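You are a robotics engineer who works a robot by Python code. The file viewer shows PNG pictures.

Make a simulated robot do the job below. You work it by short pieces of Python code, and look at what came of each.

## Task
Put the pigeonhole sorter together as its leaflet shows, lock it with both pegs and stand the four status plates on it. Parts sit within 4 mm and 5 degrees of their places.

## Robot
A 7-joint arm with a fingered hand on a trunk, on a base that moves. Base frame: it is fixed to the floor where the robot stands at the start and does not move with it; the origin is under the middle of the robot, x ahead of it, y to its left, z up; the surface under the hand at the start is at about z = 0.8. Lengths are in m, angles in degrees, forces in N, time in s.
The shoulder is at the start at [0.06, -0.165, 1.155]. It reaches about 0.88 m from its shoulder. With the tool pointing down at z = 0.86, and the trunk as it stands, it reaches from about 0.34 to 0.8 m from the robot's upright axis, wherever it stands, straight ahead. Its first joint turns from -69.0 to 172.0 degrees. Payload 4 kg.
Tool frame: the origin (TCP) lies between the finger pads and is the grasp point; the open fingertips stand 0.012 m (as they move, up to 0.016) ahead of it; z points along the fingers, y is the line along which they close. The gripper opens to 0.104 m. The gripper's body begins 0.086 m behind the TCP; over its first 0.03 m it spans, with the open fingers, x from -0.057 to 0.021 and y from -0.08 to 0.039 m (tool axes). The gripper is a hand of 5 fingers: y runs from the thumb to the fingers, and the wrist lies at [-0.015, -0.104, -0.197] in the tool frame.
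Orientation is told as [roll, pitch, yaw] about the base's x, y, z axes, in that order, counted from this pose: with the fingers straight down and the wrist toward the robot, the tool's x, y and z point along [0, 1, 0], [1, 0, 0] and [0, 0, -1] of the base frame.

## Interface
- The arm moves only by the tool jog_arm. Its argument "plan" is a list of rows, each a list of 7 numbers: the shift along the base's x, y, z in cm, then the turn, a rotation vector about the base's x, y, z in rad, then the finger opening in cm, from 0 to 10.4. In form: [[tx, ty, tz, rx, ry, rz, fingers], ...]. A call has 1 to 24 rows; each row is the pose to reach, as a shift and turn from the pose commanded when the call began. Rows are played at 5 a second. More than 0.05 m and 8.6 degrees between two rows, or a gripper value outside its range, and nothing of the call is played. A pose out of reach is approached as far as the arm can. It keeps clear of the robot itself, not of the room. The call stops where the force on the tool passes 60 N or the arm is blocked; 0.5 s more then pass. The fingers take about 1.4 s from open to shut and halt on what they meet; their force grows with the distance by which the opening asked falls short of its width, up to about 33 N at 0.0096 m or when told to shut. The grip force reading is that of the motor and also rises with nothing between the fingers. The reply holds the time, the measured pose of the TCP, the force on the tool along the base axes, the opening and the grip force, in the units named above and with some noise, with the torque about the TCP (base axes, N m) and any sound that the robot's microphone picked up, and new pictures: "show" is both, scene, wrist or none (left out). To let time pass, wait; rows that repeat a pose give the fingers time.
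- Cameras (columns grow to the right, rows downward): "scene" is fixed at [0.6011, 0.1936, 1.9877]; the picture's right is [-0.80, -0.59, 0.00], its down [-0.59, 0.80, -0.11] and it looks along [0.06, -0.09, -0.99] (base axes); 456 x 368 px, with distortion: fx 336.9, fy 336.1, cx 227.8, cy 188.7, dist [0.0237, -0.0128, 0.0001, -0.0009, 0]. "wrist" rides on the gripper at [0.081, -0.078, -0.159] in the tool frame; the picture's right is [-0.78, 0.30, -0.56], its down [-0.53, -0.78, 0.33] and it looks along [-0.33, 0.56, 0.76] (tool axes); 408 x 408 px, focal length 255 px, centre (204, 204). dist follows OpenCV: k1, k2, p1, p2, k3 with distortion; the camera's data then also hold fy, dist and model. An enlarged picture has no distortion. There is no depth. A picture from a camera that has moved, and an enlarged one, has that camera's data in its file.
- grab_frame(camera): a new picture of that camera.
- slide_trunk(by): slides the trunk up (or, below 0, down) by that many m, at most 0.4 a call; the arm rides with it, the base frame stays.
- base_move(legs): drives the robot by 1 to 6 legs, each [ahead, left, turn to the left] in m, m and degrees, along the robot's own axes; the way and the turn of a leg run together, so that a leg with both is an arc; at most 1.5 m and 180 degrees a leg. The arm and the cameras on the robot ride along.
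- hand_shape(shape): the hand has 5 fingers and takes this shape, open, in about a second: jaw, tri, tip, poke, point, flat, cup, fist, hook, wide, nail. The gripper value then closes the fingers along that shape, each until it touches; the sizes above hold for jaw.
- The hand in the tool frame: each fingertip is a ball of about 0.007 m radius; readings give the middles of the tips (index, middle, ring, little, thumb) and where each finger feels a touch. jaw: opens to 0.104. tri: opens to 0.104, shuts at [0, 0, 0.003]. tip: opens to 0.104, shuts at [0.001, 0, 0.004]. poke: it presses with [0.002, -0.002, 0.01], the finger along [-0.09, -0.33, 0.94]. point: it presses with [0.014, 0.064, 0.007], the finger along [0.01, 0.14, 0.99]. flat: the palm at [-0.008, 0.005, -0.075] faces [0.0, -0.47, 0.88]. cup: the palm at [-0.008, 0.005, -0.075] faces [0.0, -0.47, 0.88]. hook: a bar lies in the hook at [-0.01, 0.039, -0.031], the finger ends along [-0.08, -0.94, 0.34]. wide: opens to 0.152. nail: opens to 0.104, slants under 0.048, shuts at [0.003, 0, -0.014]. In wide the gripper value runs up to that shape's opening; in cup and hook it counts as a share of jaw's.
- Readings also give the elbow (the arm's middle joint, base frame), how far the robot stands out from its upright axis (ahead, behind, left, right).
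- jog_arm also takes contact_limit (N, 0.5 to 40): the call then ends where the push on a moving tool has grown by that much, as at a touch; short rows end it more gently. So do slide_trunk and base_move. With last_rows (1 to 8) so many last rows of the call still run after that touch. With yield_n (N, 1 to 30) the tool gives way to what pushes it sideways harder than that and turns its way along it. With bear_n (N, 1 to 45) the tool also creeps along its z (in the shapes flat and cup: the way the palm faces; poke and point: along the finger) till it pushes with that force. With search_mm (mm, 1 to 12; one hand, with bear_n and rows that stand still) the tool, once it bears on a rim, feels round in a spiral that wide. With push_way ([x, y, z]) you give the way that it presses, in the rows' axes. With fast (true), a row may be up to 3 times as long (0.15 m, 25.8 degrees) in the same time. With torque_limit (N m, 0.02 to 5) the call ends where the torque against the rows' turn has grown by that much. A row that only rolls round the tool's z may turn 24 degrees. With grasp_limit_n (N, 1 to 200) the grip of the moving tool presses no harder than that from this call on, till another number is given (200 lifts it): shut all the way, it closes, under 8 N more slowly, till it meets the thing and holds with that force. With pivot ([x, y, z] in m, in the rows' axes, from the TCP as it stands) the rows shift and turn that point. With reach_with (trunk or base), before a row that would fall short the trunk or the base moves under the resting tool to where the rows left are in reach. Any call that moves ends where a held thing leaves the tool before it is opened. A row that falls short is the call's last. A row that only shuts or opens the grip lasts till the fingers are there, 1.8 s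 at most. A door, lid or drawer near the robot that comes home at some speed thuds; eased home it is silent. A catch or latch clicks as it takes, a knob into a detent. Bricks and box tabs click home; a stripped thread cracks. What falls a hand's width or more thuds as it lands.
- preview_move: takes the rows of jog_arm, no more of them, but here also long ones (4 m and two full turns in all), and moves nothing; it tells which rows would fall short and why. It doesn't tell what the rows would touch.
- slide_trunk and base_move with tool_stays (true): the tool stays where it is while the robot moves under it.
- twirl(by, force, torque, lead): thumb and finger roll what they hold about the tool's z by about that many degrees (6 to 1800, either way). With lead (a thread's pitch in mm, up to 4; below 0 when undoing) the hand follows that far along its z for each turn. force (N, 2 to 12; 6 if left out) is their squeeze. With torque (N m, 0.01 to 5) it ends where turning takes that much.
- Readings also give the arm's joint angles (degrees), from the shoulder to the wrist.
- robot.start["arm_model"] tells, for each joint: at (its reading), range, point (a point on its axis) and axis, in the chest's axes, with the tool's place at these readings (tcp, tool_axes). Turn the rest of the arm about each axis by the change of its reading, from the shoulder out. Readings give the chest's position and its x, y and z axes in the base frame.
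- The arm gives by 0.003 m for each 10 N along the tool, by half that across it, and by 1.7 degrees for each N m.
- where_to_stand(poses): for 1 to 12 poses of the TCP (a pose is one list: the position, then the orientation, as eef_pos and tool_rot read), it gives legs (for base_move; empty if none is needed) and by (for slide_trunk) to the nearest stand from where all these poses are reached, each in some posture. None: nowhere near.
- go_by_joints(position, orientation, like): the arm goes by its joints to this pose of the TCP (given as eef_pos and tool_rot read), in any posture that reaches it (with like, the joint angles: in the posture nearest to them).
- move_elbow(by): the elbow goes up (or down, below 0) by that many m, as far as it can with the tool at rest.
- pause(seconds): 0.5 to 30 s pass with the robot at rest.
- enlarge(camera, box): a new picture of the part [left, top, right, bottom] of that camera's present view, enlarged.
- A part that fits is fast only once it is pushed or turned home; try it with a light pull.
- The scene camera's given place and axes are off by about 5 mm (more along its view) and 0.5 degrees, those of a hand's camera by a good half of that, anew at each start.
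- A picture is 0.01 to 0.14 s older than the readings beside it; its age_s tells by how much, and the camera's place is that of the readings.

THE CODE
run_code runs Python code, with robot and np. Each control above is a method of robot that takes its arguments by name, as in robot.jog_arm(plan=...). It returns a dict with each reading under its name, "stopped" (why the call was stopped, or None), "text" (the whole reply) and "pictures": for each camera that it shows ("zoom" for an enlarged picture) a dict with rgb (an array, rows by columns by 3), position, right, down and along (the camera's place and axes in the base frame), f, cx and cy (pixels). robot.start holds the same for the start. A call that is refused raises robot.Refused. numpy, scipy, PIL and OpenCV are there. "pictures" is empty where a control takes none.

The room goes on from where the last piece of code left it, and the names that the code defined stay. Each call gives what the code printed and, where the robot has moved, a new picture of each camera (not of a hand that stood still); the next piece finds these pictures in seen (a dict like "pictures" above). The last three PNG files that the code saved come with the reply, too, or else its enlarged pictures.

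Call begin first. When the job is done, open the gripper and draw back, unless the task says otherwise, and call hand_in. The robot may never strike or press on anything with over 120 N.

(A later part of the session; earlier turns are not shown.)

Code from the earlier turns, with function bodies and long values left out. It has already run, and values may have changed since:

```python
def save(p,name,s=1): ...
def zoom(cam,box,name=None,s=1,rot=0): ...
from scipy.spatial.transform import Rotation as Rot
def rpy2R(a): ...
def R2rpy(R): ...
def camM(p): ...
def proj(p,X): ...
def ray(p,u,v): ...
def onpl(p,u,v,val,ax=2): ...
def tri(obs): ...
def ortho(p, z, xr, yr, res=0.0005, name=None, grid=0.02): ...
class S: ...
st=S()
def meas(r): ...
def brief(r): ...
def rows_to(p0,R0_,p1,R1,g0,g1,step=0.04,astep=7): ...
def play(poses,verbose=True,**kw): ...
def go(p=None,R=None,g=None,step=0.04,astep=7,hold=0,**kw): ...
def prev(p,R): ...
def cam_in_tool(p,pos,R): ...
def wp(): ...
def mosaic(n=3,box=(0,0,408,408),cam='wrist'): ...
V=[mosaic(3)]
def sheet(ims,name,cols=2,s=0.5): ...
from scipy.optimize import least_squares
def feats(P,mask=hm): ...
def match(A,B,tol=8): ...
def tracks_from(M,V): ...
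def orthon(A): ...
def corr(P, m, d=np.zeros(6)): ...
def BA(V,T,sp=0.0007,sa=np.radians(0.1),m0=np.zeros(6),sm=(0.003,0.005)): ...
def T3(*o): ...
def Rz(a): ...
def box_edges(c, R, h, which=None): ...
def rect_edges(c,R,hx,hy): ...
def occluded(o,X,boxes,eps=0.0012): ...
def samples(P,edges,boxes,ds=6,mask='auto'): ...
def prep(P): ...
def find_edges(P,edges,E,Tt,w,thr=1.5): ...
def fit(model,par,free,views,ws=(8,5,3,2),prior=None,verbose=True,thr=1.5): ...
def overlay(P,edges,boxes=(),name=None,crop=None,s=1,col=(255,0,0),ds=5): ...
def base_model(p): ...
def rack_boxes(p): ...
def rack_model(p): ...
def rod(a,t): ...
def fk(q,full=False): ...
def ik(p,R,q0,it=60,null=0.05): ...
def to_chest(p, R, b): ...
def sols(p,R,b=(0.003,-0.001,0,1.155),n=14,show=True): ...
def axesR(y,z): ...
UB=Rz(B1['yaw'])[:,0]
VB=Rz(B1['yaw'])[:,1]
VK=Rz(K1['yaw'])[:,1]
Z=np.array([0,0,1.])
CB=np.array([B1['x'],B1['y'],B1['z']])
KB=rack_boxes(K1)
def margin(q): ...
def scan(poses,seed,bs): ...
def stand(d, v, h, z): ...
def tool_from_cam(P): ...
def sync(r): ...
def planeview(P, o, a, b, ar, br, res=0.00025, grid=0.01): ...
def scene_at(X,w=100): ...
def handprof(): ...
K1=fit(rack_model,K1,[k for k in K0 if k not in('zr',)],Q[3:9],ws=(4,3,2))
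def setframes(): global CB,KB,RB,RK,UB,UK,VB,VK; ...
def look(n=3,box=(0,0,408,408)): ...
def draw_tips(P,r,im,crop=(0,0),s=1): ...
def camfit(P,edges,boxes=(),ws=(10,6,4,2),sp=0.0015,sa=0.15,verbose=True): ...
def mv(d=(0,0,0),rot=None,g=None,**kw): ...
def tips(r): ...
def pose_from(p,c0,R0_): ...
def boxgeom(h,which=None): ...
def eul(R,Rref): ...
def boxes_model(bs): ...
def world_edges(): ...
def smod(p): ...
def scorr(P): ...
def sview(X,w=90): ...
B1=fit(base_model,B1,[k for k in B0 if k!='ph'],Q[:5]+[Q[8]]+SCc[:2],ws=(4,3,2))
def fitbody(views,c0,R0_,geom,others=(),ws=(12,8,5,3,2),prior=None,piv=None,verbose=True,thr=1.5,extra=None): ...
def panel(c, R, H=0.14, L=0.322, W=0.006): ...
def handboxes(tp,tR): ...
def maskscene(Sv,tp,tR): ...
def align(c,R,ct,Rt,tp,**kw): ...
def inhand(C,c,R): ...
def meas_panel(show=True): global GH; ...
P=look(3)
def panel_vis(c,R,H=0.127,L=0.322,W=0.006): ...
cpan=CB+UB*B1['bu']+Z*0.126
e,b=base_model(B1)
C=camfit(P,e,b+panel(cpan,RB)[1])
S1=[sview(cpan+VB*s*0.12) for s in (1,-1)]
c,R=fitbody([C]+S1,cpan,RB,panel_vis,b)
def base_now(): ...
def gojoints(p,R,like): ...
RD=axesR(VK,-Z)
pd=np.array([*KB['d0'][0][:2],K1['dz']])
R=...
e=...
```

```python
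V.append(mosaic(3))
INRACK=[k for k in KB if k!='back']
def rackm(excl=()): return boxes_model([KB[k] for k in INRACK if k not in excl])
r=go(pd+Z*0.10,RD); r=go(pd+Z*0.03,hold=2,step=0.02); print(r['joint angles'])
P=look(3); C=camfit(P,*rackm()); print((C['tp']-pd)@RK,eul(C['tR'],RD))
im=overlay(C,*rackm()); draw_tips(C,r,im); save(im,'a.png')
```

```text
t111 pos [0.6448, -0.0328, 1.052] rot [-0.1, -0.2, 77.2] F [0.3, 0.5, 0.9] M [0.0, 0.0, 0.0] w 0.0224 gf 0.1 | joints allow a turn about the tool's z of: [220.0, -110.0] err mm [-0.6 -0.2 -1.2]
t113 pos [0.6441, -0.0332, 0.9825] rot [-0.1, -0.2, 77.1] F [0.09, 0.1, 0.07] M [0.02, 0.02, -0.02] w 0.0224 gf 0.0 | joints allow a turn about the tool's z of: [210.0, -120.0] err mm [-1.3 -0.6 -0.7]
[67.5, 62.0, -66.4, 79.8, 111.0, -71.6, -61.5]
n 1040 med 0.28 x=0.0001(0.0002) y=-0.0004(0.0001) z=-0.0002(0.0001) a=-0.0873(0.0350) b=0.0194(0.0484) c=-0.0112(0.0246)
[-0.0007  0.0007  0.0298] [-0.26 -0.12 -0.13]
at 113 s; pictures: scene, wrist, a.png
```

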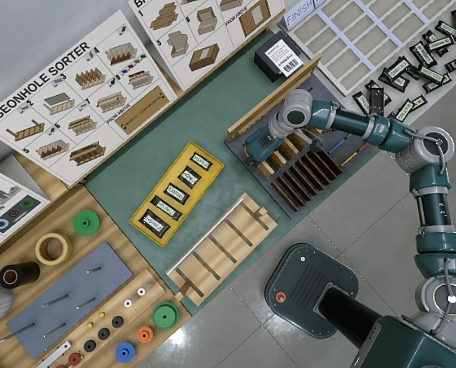

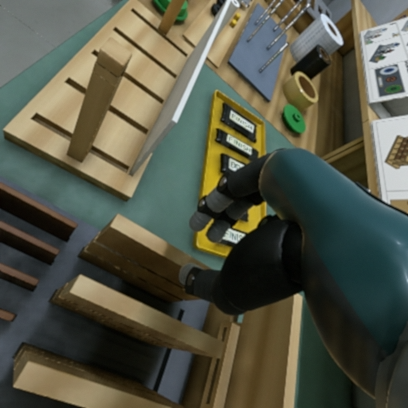

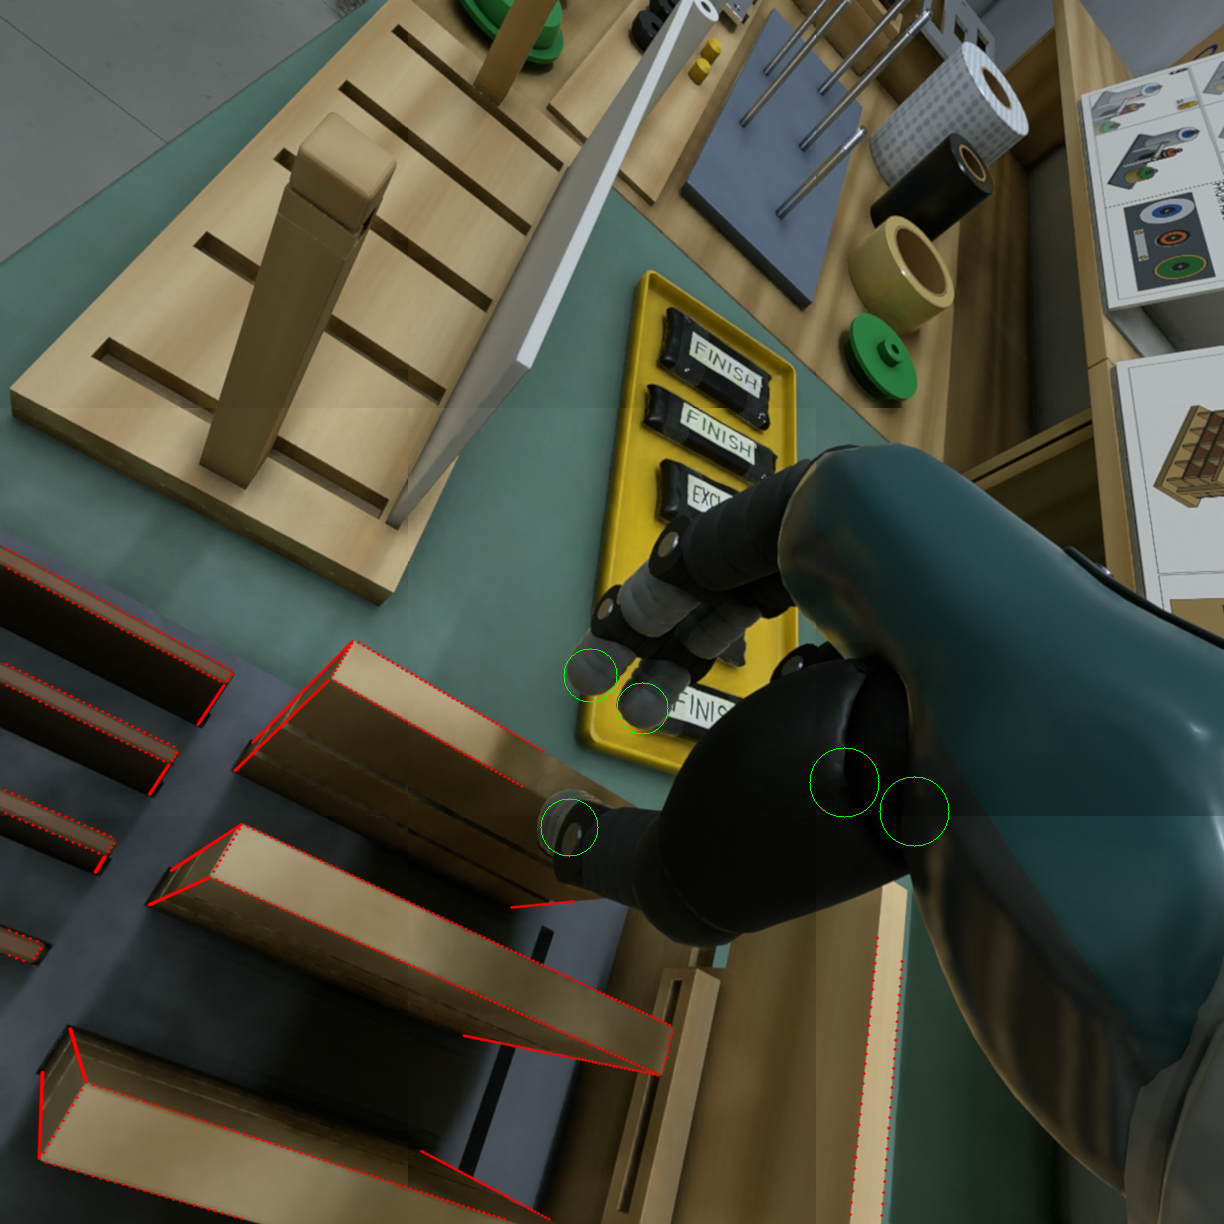

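```python
def Rx(a): return Rot.from_euler('x',a,degrees=True).as_matrix()
def Ry(a): return Rot.from_euler('y',a,degrees=True).as_matrix()
d=C['tp']-pd
r=go(st.p-d+Z*0.016,RD@Rx(-2.5),hold=1)
r=mv(-Z*0.026,step=0.005,contact_limit=3,hold=1)
r=mv(g=1.5,hold=1)
r=mv(g=0,hold=4,grasp_limit_n=25); print(r['fingertips'])
r=mv(Z*0.025,step=0.004,hold=1,contact_limit=10)
r=mv(Z*0.19,step=0.02,hold=2); print(r['fingertips'])
P=look(3); save(P,'a.png')
```

```text
t113 pos [0.6446, -0.0336, 0.9688] rot [-0.1, -2.8, 77.0] F [-0.2, -0.3, 0.0] M [0.0, -0.02, 0.04] w 0.0224 gf 0.0 | joints allow a turn about the tool's z of: [220.0, -110.0] err mm [-1.4 -0.1 -0.6]
t115 pos [0.6464, -0.033, 0.9429] rot [-0.1, -2.8, 77.0] F [-0.1, -0.8, 0.1] M [0.01, 0.01, 0.0] w 0.0224 gf 0.0 | joints allow a turn about the tool's z of: [210.0, -110.0] err mm [ 0.4  0.5 -0.5]
t116 pos [0.6463, -0.033, 0.9432] rot [-0.1, -2.8, 77.0] F [-0.21, 0.13, 0.16] M [0.01, -0.02, 0.03] w 0.0148 gf 3.0 | touch: [[0.0079, 0.0065, 0.0026], [-0.0094, 0.0073, 0.0028], None, None, [-0.0001, -0.0049, 0.0015]] | joints allow a turn about the tool's z of: [210.0, -110.0] err mm [ 0.3  0.5 -0.2]
t118 pos [0.6462, -0.0333, 0.943] rot [-0.1, -2.9, 77.1] F [0.03, 0.05, 0.35] M [0.03, -0.02, 0.02] w 0.0108 gf 25.0 | touch: [[0.0085, 0.0072, 0.0032], [-0.0087, 0.0067, 0.0031], None, None, [-0.0003, -0.0043, 0.0021]] | joints allow a turn about the tool's z of: [210.0, -110.0] err mm [ 0.2  0.2 -0.4]
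[[0.0094, 0.0114, 0.0042], [-0.0093, 0.0121, 0.0035], [-0.0252, -0.0039, -0.0655], [-0.0372, -0.0055, -0.0696], [0.0009, -0.009, 0.0009]]
t119 pos [0.6455, -0.0329, 0.9674] rot [-0.1, -2.7, 77.1] F [-0.1, 0.7, -1.1] M [-0.02, -0.01, 0.02] w 0.0103 gf 25.4 | touch: [[0.0089, 0.0083, 0.0034], [-0.0092, 0.0064, 0.0017], None, None, [0.0004, -0.0035, 0.0016]] | joints allow a turn about the tool's z of: [220.0, -110.0] err mm [-0.5  0.6 -1. ]
t122 pos [0.6463, -0.0326, 1.158] rot [-0.1, -2.7, 77.1] F [-0.07, -0.04, -1.14] M [0.04, -0.02, -0.02] w 0.0103 gf 25.1 | touch: [[0.0094, 0.0074, 0.0034], [-0.0087, 0.0073, 0.0022], None, None, [-0.0001, -0.0053, 0.0018]] | joints allow a turn about the tool's z of: [230.0, -50.0] err mm [ 0.3  0.9 -0.4]
[[0.0094, 0.0114, 0.0042], [-0.0093, 0.0121, 0.0035], [-0.0252, -0.0039, -0.0655], [-0.0372, -0.0055, -0.0696], [-0.0001, -0.0098, 0.0013]]
at 122 s; pictures: scene, wrist, a.png
```

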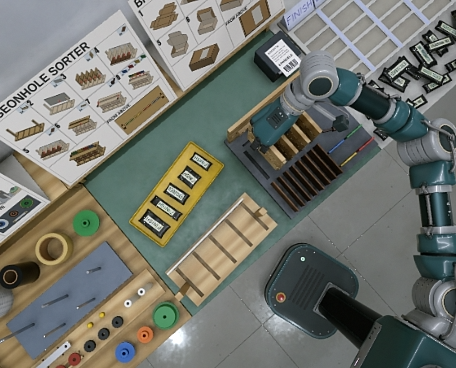

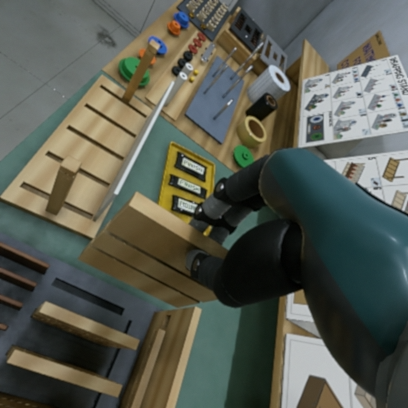

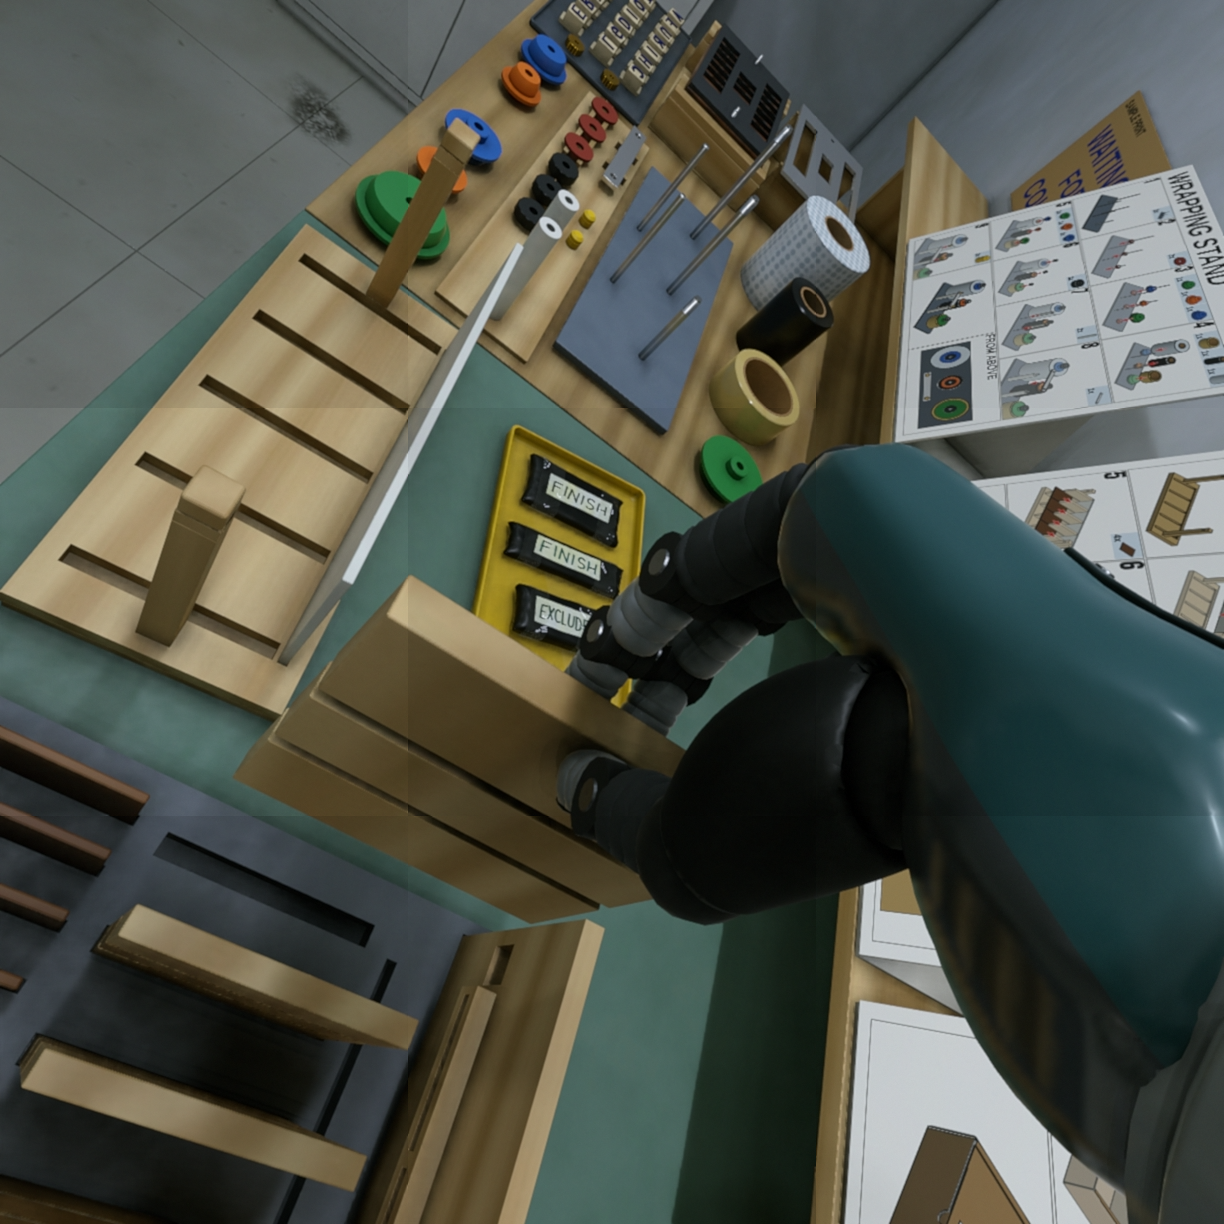

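```python
def divider(c,R,H=0.140,L=0.124,W=0.012,g1=0.042,g2=0.086,gw=0.006,vis=None):
    b=(c-R[:,2]*H/2,R,np.array([L/2,W/2,H/2])); e=box_edges(*b,which=vis)
    for g in (g1,g2):
        for s in (-1,1):
            for dz in (-gw/2,gw/2):
                m=c-R[:,2]*(g+dz)+R[:,1]*s*W/2; e.append((m-R[:,0]*L/2,m+R[:,0]*L/2,R[:,1]*s,R[:,1]*s))
    return e,[b]
def pnpfit(C,pts,uvs,c0,R0_,prior=(0.002,5)):
    def res(v):
        R=Rot.from_rotvec(v[3:]).as_matrix()@R0_; c=c0+v[:3]
        return np.r_[(proj(C,c+np.array(pts)@R.T)-uvs).ravel()/2,v[:3]/prior[0],v[3:]/np.radians(prior[1])]
    s=least_squares(res,np.zeros(6)); print(s.fun.round(1)); return c0+s.x[:3],Rot.from_rotvec(s.x[3:]).as_matrix()@R0_
c0=P['tp']+Z*0.010
c,R=pnpfit(P,[(-0.062,0.006,0),(-0.062,-0.006,0),(-0.062,-0.006,-0.14),(0.062,-0.006,-0.14)],[(411,576),(389,612),(235,777),(530,923)],c0,RK)
print((c-P['tp'])@RK,eul(R,RK))
for uv in [(317,688),(274,738)]:
    o,dd=ray(P,*uv); t=((c-R[:,1]*0.006-o)@R[:,1])/(dd@R[:,1]); print((o+dd*t-c)@R)
overlay(P,*divider(c,R),name='a.png',crop=(200,540,760,960),s=2);
```

```text
[ 0.5 -1.3 -0.5  1.4 -0.5 -0.4  0.6  0.4  0.3  0.9 -0.7 -0.4  0.1 -0.1]
[0.0003 0.0018 0.0085] [-1.87  0.14 -0.32]
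[-0.0622 -0.006  -0.0476]
[-0.0612 -0.006  -0.0917]
at 122 s; pictures: a.png
```

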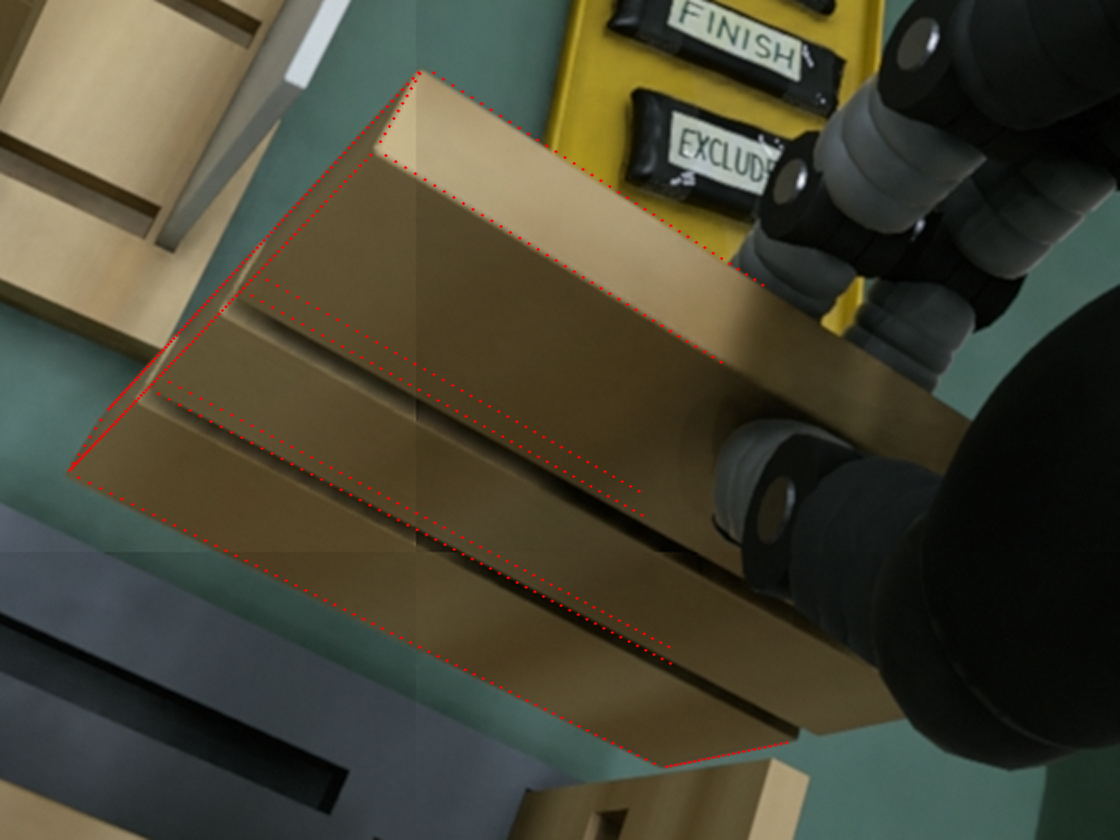

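```python
P['mask']=P['mask']
c,R,ex=fitbody([P],c,R,divider,ws=(5,3,2),extra=dict(g1=0.0475,g2=0.0915,gw=0.006)); print((c-P['tp'])@RK,eul(R,RK))
DG=dict(ex); divg=lambda c,R:divider(c,R,**DG)
GH=inhand(P,c,R)
PLACED=[panel(CB+UB*0.0696+Z*0.128,RB)[1][0]]
def basem(extra=()):
    e,b=base_model(B1); pe=[]
    for q in PLACED: pe+=box_edges(*q,which=lambda k:k[2]>0)
    return e+pe,b+PLACED+list(extra)
def held(): return st.p+st.R@GH[0],st.R@GH[1]
def carry(ct,Rt,**kw):
    tR=Rt@GH[1].T; return go(ct-tR@GH[0],tR,**kw)
def meas_div(v,show=True,scene=True):
    global GH
    P=look(3,(0,136,272,408)); c0=P['tp']+P['tR']@GH[0]; R0_=P['tR']@GH[1]
    C=camfit(P,*basem(divg(c0,R0_)[1]),verbose=False); c0=C['tp']+C['tR']@GH[0]; R0_=C['tR']@GH[1]
    c,R=fitbody([C],c0,R0_,divg,basem()[1],ws=(8,5,3,2),prior=dict(x=0.001,y=0.001,z=0.001,a=2,b=2,c=2),verbose=False)
    GH=inhand(C,c,R)
    o=CB+VB*v
    print('top',((c-o)@RB*1000).round(1),'rot',eul(R,RB),'bottom ends',[((c-R[:,2]*0.14+s*R[:,0]*0.062-o)@RB*1000).round(1) for s in (-1,1)])
    if show:
        e,b=basem(divg(c,R)[1]); overlay(C,e+divg(c,R)[0],b,name='a.png',ds=12)
    return c,R,C
v=0.0777
tgt=CB+VB*v+Z*0.14
r=carry(tgt-UB*0.012+Z*0.20,RB,step=0.03); print(r['joint angles'])
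r=carry(tgt-UB*0.012+Z*0.025,RB,step=0.02,hold=2); print(r['joint angles'])
c,R,C=meas_div(v)
```

```text
n 435 med 0.18 x=-0.0002(0.0002) y=0.0001(0.0003) z=-0.0003(0.0006) a=-0.1933(0.1055) b=0.0555(0.0759) c=0.2107(0.1008) g1=0.0494(0.0003) g2=0.0902(0.0003) gw=0.0054(0.0003)
[0.     0.0019 0.0082] [-2.07  0.15 -0.11]
t125 pos [0.5669, 0.3465, 1.1591] rot [-0.2, -4.8, 81.4] F [-0.3, 0.8, -1.2] M [-0.01, 0.02, 0.03] w 0.0103 gf 25.2 | touch: [[0.0062, 0.0079, 0.0025], [-0.0077, 0.0071, 0.0029], None, None, [0.0001, -0.0053, 0.0021]] | joints allow a turn about the tool's z of: [210.0, -140.0] err mm [-0.6 -0.2 -0.2]
[87.8, 26.7, -70.2, 96.7, 94.7, -67.3, -7.2]
t128 pos [0.5655, 0.3474, 0.9837] rot [-0.3, -4.9, 81.5] F [0.2, -0.08, -1.34] M [0.01, 0.0, -0.01] w 0.0099 gf 25.1 | touch: [[0.0068, 0.007, 0.0021], [-0.0074, 0.0067, 0.0033], None, None, [-0.0003, -0.0049, 0.0014]] | joints allow a turn about the tool's z of: [170.0, -160.0] err mm [-2.   0.7 -0.6]
[70.9, 28.3, -78.2, 97.4, 81.3, -53.3, -12.4]
top [-12.7   0.8 165.7] rot [-0.42  1.42  0.55] bottom ends [array([-78.1,  -0.9,  27.3]), array([45.8,  0.3, 24.2])]
at 128 s; pictures: scene, wrist, a.png
```

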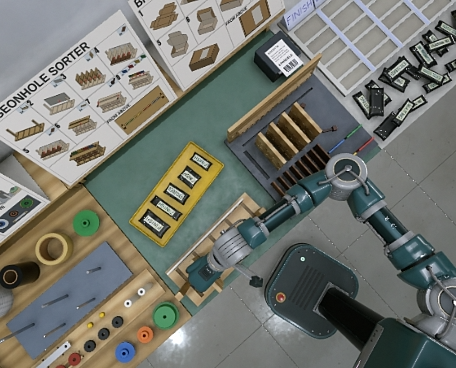

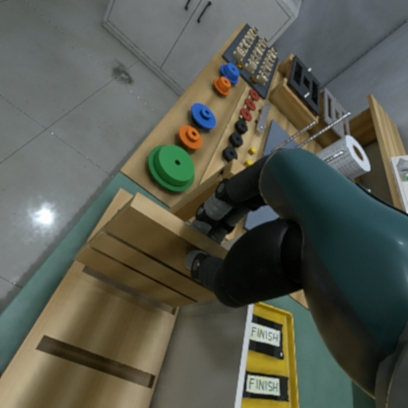

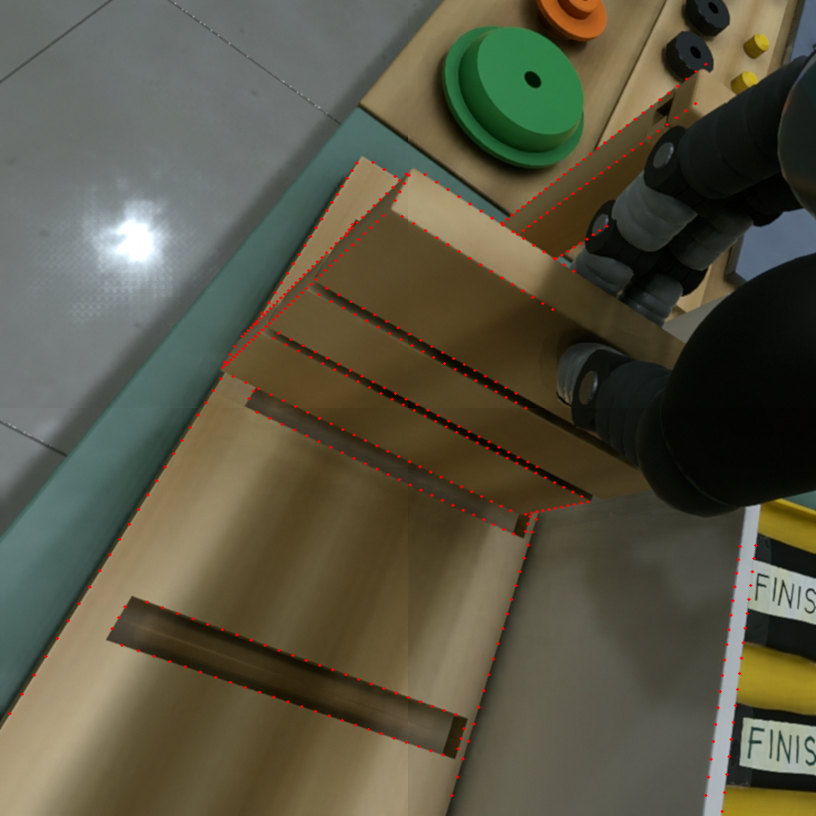

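```python
r=align(c,R,tgt+Z*0.005,RB,C['tp'],step=0.006,hold=2)
c,R,C=meas_div(v)
r=align(c,R,tgt+Z*0.003,RB,C['tp'],step=0.006,hold=2)
c,R,C=meas_div(v)
z0=st.last['eef_pos'][2]
r=mv(-Z*0.019,step=0.0015,contact_limit=4,hold=2); print('sank',z0-r['eef_pos'][2])
save(look(3,(0,136,272,408)),'b.png')
```

```text
t129 pos [0.5802, 0.3439, 0.9625] rot [-1.9, -5.3, 81.2] F [-0.25, 0.01, -1.37] M [0.0, -0.01, -0.01] w 0.0094 gf 25.1 | touch: [[0.0075, 0.0075, 0.0035], [-0.0069, 0.0069, 0.0034], None, None, [0.0004, -0.0049, 0.0023]] | joints allow a turn about the tool's z of: [180.0, -150.0] err mm [ 0.1 -0.2 -1.1]
top [  0.9  -0.6 145. ] rot [ 0.01 -0.15 -0.38] bottom ends [array([-60.7,  -0.2,   4.9]), array([63.3, -1. ,  5.2])]
t130 pos [0.5799, 0.3441, 0.9609] rot [-1.4, -5.7, 81.6] F [-0.29, 0.18, -1.24] M [-0.02, -0.01, 0.05] w 0.0093 gf 25.3 | touch: [[0.0076, 0.0064, 0.0034], [-0.0062, 0.0074, 0.0035], None, None, [0.0007, -0.0051, 0.0024]] | joints allow a turn about the tool's z of: [180.0, -150.0] err mm [ 0.7 -0.7 -0.6]
top [ -0.6  -0.3 143.1] rot [ 1.87 -0.16 -1.68] bottom ends [array([-62.2,   6.1,   3. ]), array([61.8,  2.4,  3.3])]
resync t132 pos [0.5793, 0.3456, 0.9581] rot [-1.4, -5.7, 81.6] F [0.8, -0.1, 0.6] M [0.02, 0.03, 0.02] w 0.0098 gf 25.2 STOP:stopped in row 6: the force on the tool changed by as much as was asked; the commanded pose now lies on the row's line, as far along as the tool got | touch: [[0.0082, 0.0064, 0.0029], [-0.0076, 0.006, 0.0029], None, None, [0.0012, -0.0049, 0.0024]] | joints allow a turn about the tool's z of: [180.0, -150.0] | stopped in row 6: the force on the tool changed by as much as was asked; the commanded pose now lies on the row's line, as far along as the tool got ep 0.0156 ea 0.6
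sank 0.0028000000000000247
at 132 s; pictures: scene, wrist, a.png, b.png
```

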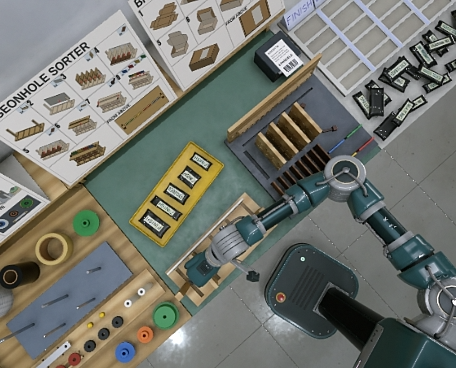

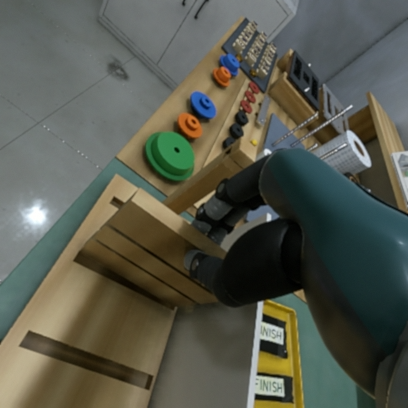

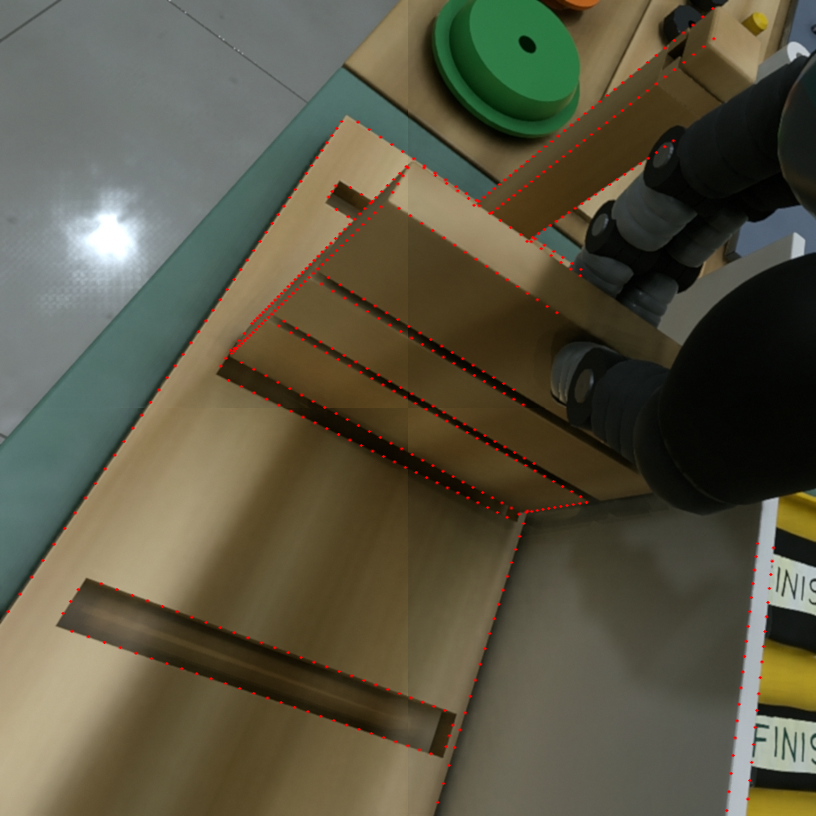

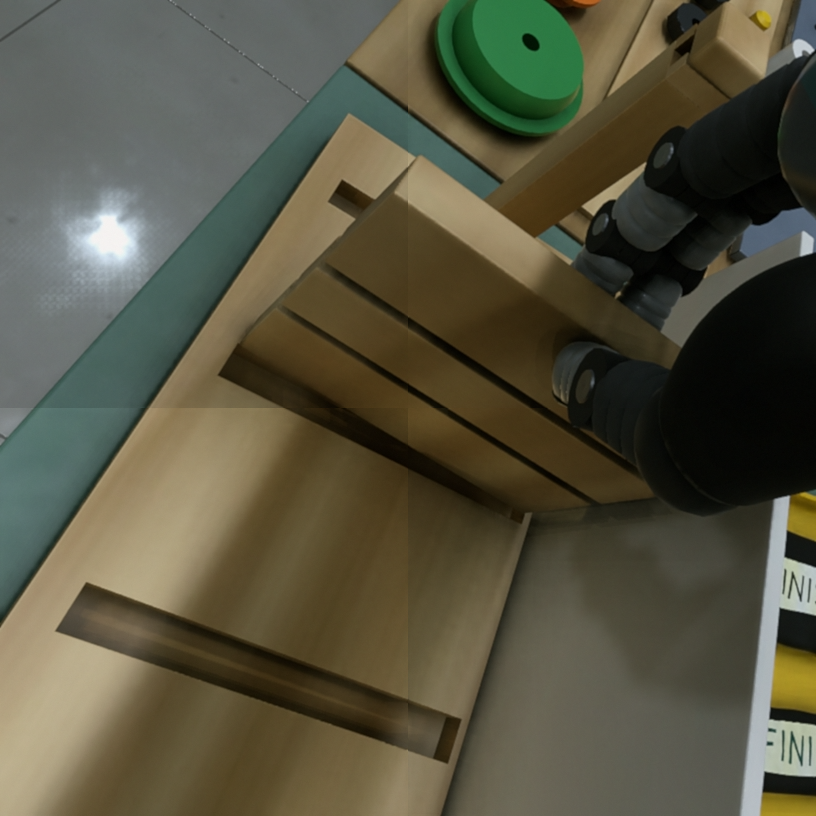

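```python
r=mv(Z*0.008,step=0.004,hold=2)
def meas_div(v,show=True,ws=(14,10,6,4,2)):
    global GH
    P=look(3,(0,136,272,408)); c0=P['tp']+P['tR']@GH[0]; R0_=P['tR']@GH[1]
    C=camfit(P,*basem(divg(c0,R0_)[1]),verbose=False); c0=C['tp']+C['tR']@GH[0]; R0_=C['tR']@GH[1]
    best=None
    for a,b in [(0,0),(2,0),(-2,0),(0,2),(0,-2)]:
        R1=R0_@Rx(a)@Rz(b)
        c,R=fitbody([C],c0,R1,divg,basem()[1],ws=(8,5,3,2),prior=dict(x=0.001,y=0.001,z=0.001,a=3,b=3,c=3),verbose=False)
        s=score(C,divg(c,R)[0],divg(c,R)[1]+basem()[1])
        if best is None or s>best[0]+0.02: best=(s,c,R)
        if s>0.75: break
    s,c,R=best
    GH=inhand(C,c,R); o=CB+VB*v
    print('sc %.2f top'%s,((c-o)@RB*1000).round(1),'rot',eul(R,RB),'bottom ends',[((c-R[:,2]*0.14+s*R[:,0]*0.062-o)@RB*1000).round(1) for s in (-1,1)])
    if show:
        e,b=basem(divg(c,R)[1]); overlay(C,e+divg(c,R)[0],b,name='a.png',ds=12)
    return c,R,C
def score(P,edges,boxes):
    E,Tt=samples(P,edges,boxes)
    if len(E)==0: return 0
    q,nr,ok=find_edges(P,edges,E,Tt,2); return ok.mean()
for i in range(4):
    c,R,C=meas_div(v); print(st.last['fingertips'],st.last['grip_width'])
    r=mv(hold=5,verbose=False)
```

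```text
t133 pos [0.5802, 0.3449, 0.9662] rot [-1.4, -5.7, 81.7] F [0.33, 0.12, -1.3] M [-0.01, -0.03, -0.03] w 0.0098 gf 25.1 | touch: [[0.0077, 0.007, 0.003], [-0.0076, 0.0063, 0.0033], None, None, [0.001, -0.0048, 0.0015]] | joints allow a turn about the tool's z of: [180.0, -150.0] err mm [ 0.9 -0.7  0.1]
sc 0.98 top [ -0.8  -0.2 147.3] rot [ 2.22 -1.34 -3.73] bottom ends [array([-59.2,   9.2,   6.1]), array([64.5,  1. ,  8.8])]
[[0.0079, 0.0122, 0.0026], [-0.0079, 0.0104, 0.003], [-0.0252, -0.0039, -0.0655], [-0.0372, -0.0055, -0.0696], [0.0006, -0.01, 0.0026]] 0.0098
sc 0.85 top [ -1.8   0.4 147.7] rot [ 1.15 -1.98 -1.89] bottom ends [array([-58.8,   5.2,   5.7]), array([65. ,  1.1,  9.9])]
[[0.0093, 0.0119, 0.0039], [-0.0098, 0.0115, 0.0027], [-0.0252, -0.0039, -0.0655], [-0.0372, -0.0055, -0.0696], [0.0002, -0.0103, 0.0018]] 0.0096
sc 0.97 top [  0.1   0.2 147.7] rot [ 1.25 -0.25  0.35] bottom ends [array([-61.3,   2.8,   7.4]), array([62.7,  3.6,  8. ])]
[[0.0085, 0.0118, 0.003], [-0.0094, 0.0107, 0.003], [-0.0252, -0.0039, -0.0655], [-0.0372, -0.0055, -0.0696], [0.0002, -0.0103, 0.0018]] 0.0095
sc 0.97 top [  0.1   0.2 147.6] rot [ 1.24 -0.22  0.17] bottom ends [array([-61.4,   3.1,   7.3]), array([62.6,  3.5,  7.8])]
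[[0.0085, 0.0118, 0.003], [-0.0094, 0.0107, 0.003], [-0.0252, -0.0039, -0.0655], [-0.0372, -0.0055, -0.0696], [0.0002, -0.0103, 0.0018]] 0.0095
at 138 s; pictures: scene, wrist, a.png
```

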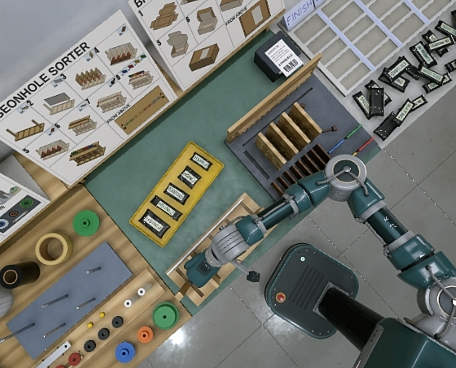

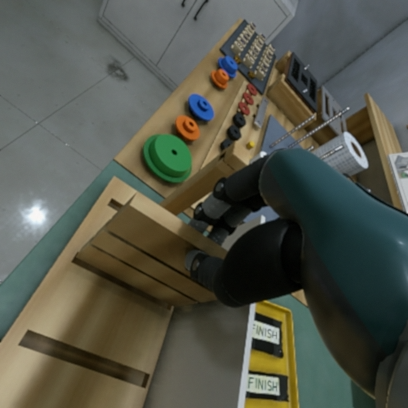

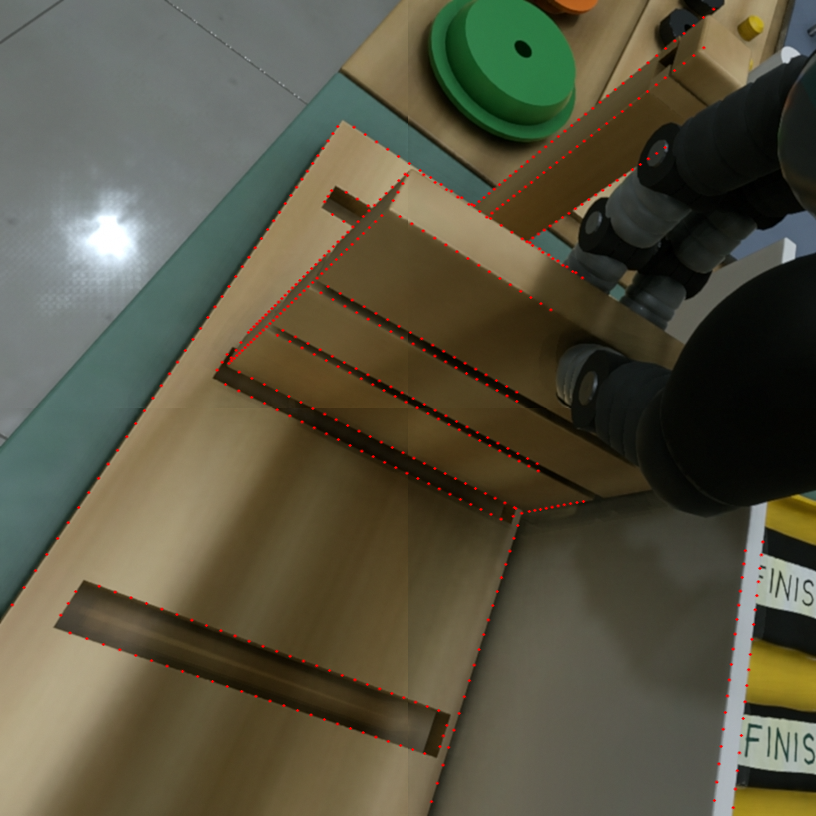

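```python
r=mv(hold=4,grasp_limit_n=12)
for i in range(5):
    c,R,C=meas_div(v); print(st.last['fingertips'],st.last['grip_width'],st.last['grip_force'])
    r=mv(Z*0.002*(-1)**i,hold=6,verbose=False)
```

```text
t139 pos [0.5804, 0.3451, 0.9662] rot [-1.4, -5.7, 81.7] F [-0.04, 0.15, -1.33] M [0.01, 0.01, 0.03] w 0.0116 gf 12.1 | touch: [[0.0089, 0.0068, 0.0028], [-0.0088, 0.0056, 0.0037], None, None, [0.0008, -0.0047, 0.0017]] | joints allow a turn about the tool's z of: [180.0, -150.0] err mm [ 1.1 -0.5  0.1]
sc 0.98 top [  0.1  -0.2 147.1] rot [ 2.87  0.24 -1.18] bottom ends [array([-62.4,   8.1,   7.6]), array([61.5,  5.5,  7. ])]
[[0.0088, 0.0119, 0.003], [-0.0094, 0.0107, 0.003], [-0.0252, -0.0039, -0.0655], [-0.0372, -0.0055, -0.0696], [0.0008, -0.0105, 0.002]] 0.0116 12.1
sc 0.99 top [ -0.9  -0.3 148.2] rot [ 2.31 -0.86 -1.01] bottom ends [array([-60.7,   6.4,   7.4]), array([63.2,  4.2,  9.2])]
[[0.0091, 0.0116, 0.0038], [-0.0094, 0.0107, 0.003], [-0.0252, -0.0039, -0.0655], [-0.0372, -0.0055, -0.0696], [0.0008, -0.0105, 0.002]] 0.0112 12.1
sc 0.98 top [ -0.2  -0.3 147.5] rot [ 2.17 -1.09 -1.4 ] bottom ends [array([-59.4,   6.5,   6.4]), array([64.5,  3.4,  8.7])]
[[0.0091, 0.0116, 0.0038], [-0.0089, 0.0125, 0.0028], [-0.0252, -0.0039, -0.0655], [-0.0372, -0.0055, -0.0696], [0.0008, -0.0105, 0.002]] 0.0117 12.3
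sc 0.97 top [ -0.8  -0.  148.7] rot [ 1.54 -0.59 -0.88] bottom ends [array([-61.3,   4.7,   8.1]), array([62.7,  2.8,  9.3])]
[[0.0091, 0.0116, 0.0038], [-0.0089, 0.0125, 0.0028], [-0.0252, -0.0039, -0.0655], [-0.0372, -0.0055, -0.0696], [0.0008, -0.0105, 0.002]] 0.0116 12.0
sc 0.98 top [ -0.9  -0.1 146.7] rot [ 1.53 -0.59 -0.89] bottom ends [array([-61.5,   4.6,   6.2]), array([62.5,  2.6,  7.4])]
[[0.0091, 0.0116, 0.0038], [-0.0089, 0.0125, 0.0028], [-0.0252, -0.0039, -0.0655], [-0.0372, -0.0055, -0.0696], [0.0008, -0.0105, 0.002]] 0.0116 11.8
at 147 s; pictures: scene, wrist, a.png
```

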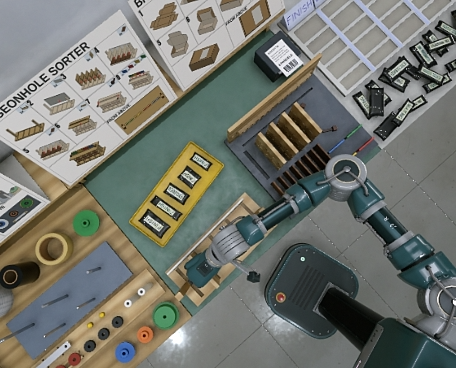

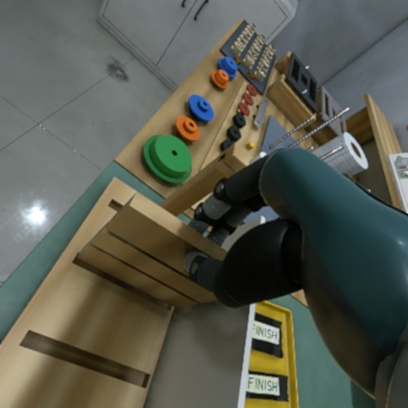

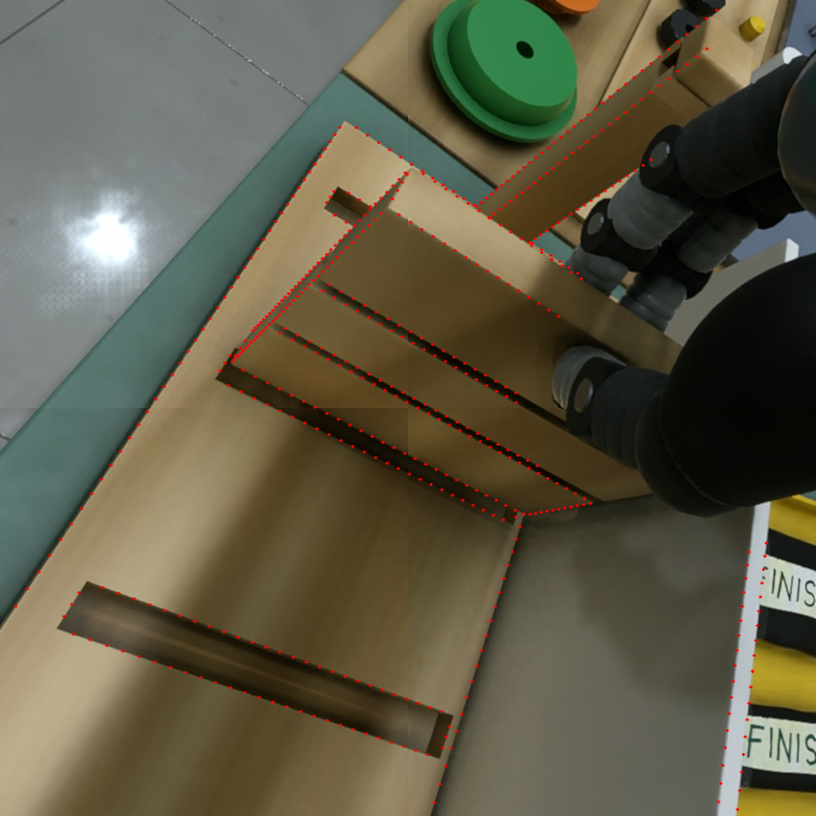

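```python
def insert_div(v,n=8,tol=0.8,h=0.003):
    o=CB+VB*v; tgt=o+Z*0.14
    for i in range(n):
        c,R,C=meas_div(v)
        ends=np.array([((c-R[:,2]*0.14+s*R[:,0]*0.062-o)@RB*1000) for s in (-1,1)])
        err=max(np.abs(ends[:,1]).max(),abs(ends[:,0].mean()))
        if err<tol and ends[:,2].max()<6 and np.abs(eul(R,RB)).max()<1.2:
            z0=C['tp'][2]; hb=ends[:,2].mean()/1000
            r=mv(-UB*ends[:,0].mean()/1000*0.5-VB*ends[:,1].mean()/1000*0.5-Z*0.001,verbose=False)
            r=mv(-Z*(hb+0.015),step=0.002,contact_limit=5,hold=1,verbose=False)
            z1=tool_from_cam(wp())[0][2]; depth=z0-z1-hb; print('depth %.1f'%(depth*1000))
            if depth>0.004: return depth
            mv(Z*0.004,hold=1,verbose=False)
        else:
            align(c,R,tgt+Z*h,RB,C['tp'],step=0.006,hold=1,verbose=False)
    return None
_brief=brief
def brief(r):
    s='t%.0f pos %s rot %s F %s M %s w %.4f gf %.1f'%(r['t'],r['eef_pos'],r['tool_rot'],r.get('mean force',r['wrist_force']),r['moment'],r['grip_width'],r['grip_force'])
    if r['stopped']: s+=' STOP:'+str(r['stopped'])[:90]
    for k in r:
        if k not in robot.start and k not in ('mean force','touch') and not k.startswith(('joints allow','stopped in')): s+=' | %s: %s'%(k,r[k])
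    return s
print(insert_div(v)); save(look(3,(0,136,272,408)),'b.png')
```

```text
sc 0.98 top [ -0.9  -0.2 148.1] rot [ 1.52 -0.59 -0.87] bottom ends [array([-61.4,   4.5,   7.6]), array([62.6,  2.6,  8.8])]
sc 0.98 top [ -0.9  -0.  143. ] rot [-0.14  0.08 -0.28] bottom ends [array([-63.1,  -0.1,   3.1]), array([60.9, -0.7,  2.9])]
sc 0.98 top [  1.1  -0.2 142.7] rot [0.93 0.29 1.3 ] bottom ends [array([-61.6,   0.7,   3.1]), array([62.3,  3.5,  2.4])]
sc 0.96 top [  1.1   0.6 142.6] rot [ 0.09 -0.13  0.1 ] bottom ends [array([-60.6,   0.7,   2.5]), array([63.4,  0.9,  2.8])]
sc 0.97 top [ -0.2   0.2 143.2] rot [ 0.54  0.64 -0.52] bottom ends [array([-63.8,   2.1,   3.9]), array([60.2,  1. ,  2.5])]
sc 0.96 top [ -0.3  -0.6 143. ] rot [ 0.46  0.51 -0.25] bottom ends [array([-63.5,   0.8,   3.6]), array([60.5,  0.3,  2.5])]
sc 0.97 top [ -0.3  -0.1 143.2] rot [-0.23 -0.11 -0.12] bottom ends [array([-62. ,  -0.6,   3. ]), array([62. , -0.8,  3.3])]
sc 0.98 top [  0.3  -0.2 143.2] rot [-0.47 -0.36 -0.05] bottom ends [array([-60.8,  -1.3,   2.8]), array([63.2, -1.4,  3.6])]
None
at 152 s; pictures: scene, wrist, a.png, b.png
```

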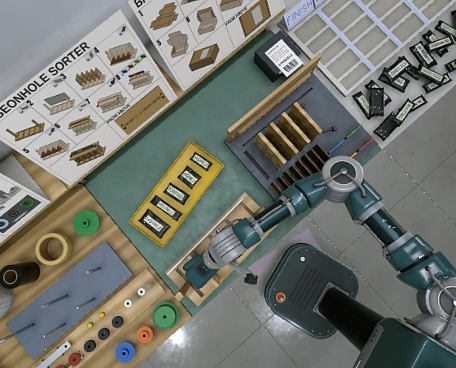

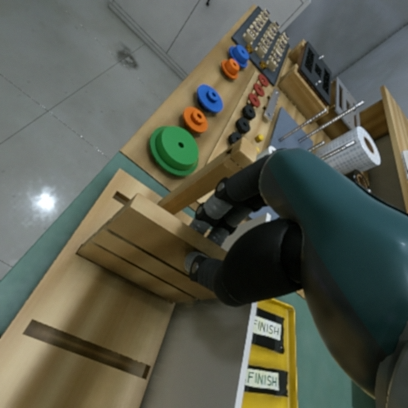

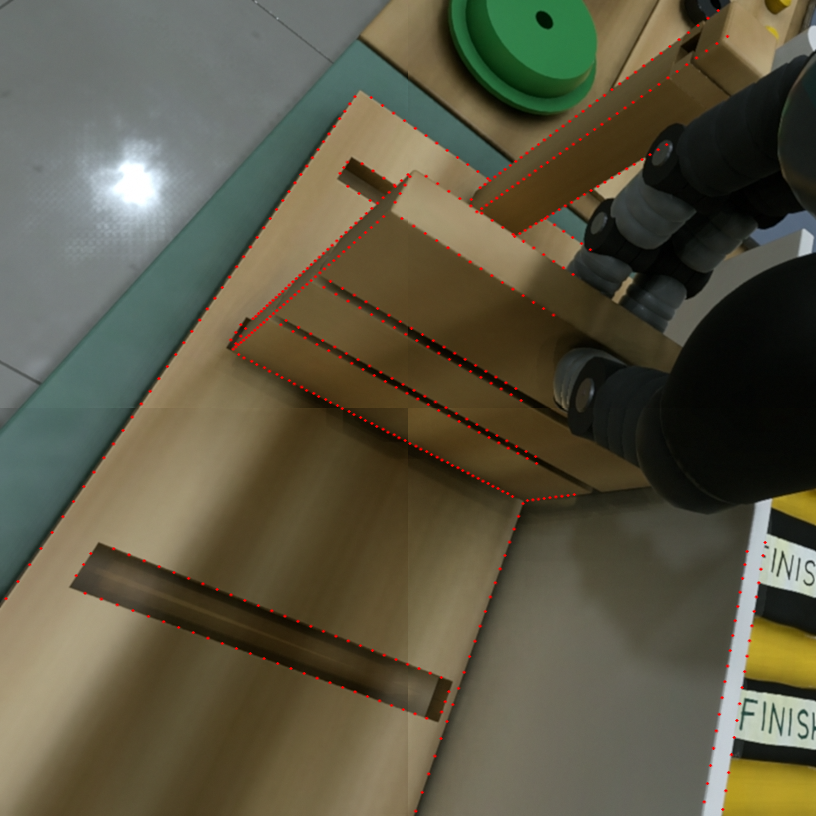

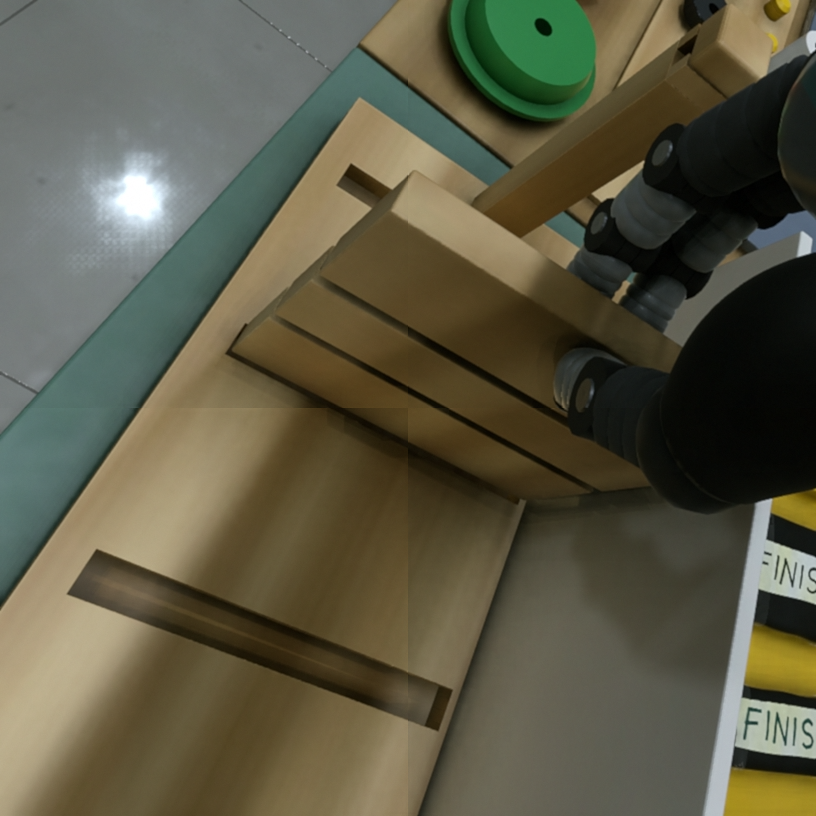

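```python
def insert_div(v,n=6,tol=2.0,h=0.003):
    o=CB+VB*v; tgt=o+Z*0.14
    for i in range(n):
        c,R,C=meas_div(v)
        ends=np.array([((c-R[:,2]*0.14+s*R[:,0]*0.062-o)@RB*1000) for s in (-1,1)])
        err=max(np.abs(ends[:,1]).max(),abs(ends[:,0].mean()))
        if err<tol and ends[:,2].max()<6 and np.abs(eul(R,RB)).max()<1.0 and abs(eul(R,RB)[2])<0.7:
            z0=C['tp'][2]; hb=ends[:,2].mean()/1000
            p1=st.p-UB*ends[:,0].mean()/1000-VB*ends[:,1].mean()/1000
            r=play([(p1,st.R,st.g)]+rows_to(p1,st.R,p1-Z*(hb+0.015),st.R,0,st.g,0.002),contact_limit=5,verbose=False)
            z1=tool_from_cam(wp())[0][2]; depth=z0-z1-hb; print('depth %.1f'%(depth*1000))
            if depth>0.004: return depth
            mv(Z*0.004,hold=1,verbose=False)
        else:
            align(c,R,tgt+Z*h,RB,C['tp'],step=0.006,hold=1,verbose=False)
    return None
print(insert_div(v,3)); save(look(3,(0,136,272,408)),'b.png')
```

```text
sc 0.96 top [  0.9   0.3 143.4] rot [0.24 0.21 0.3 ] bottom ends [array([-61.6,   0.5,   3.7]), array([62.4,  1.2,  3.2])]
resync t154 pos [0.5797, 0.3447, 0.9552] rot [-1.6, -2.5, 82.2] F [2.2, 0.3, 0.5] M [-0.01, 0.02, 0.01] w 0.0116 gf 12.0 STOP:stopped in row 8: the force on the tool changed by as much as was asked; the commanded pos ep 0.0106 ea 0.2
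depth 4.6
0.0046036565684459685
at 154 s; pictures: scene, wrist, a.png, b.png
```

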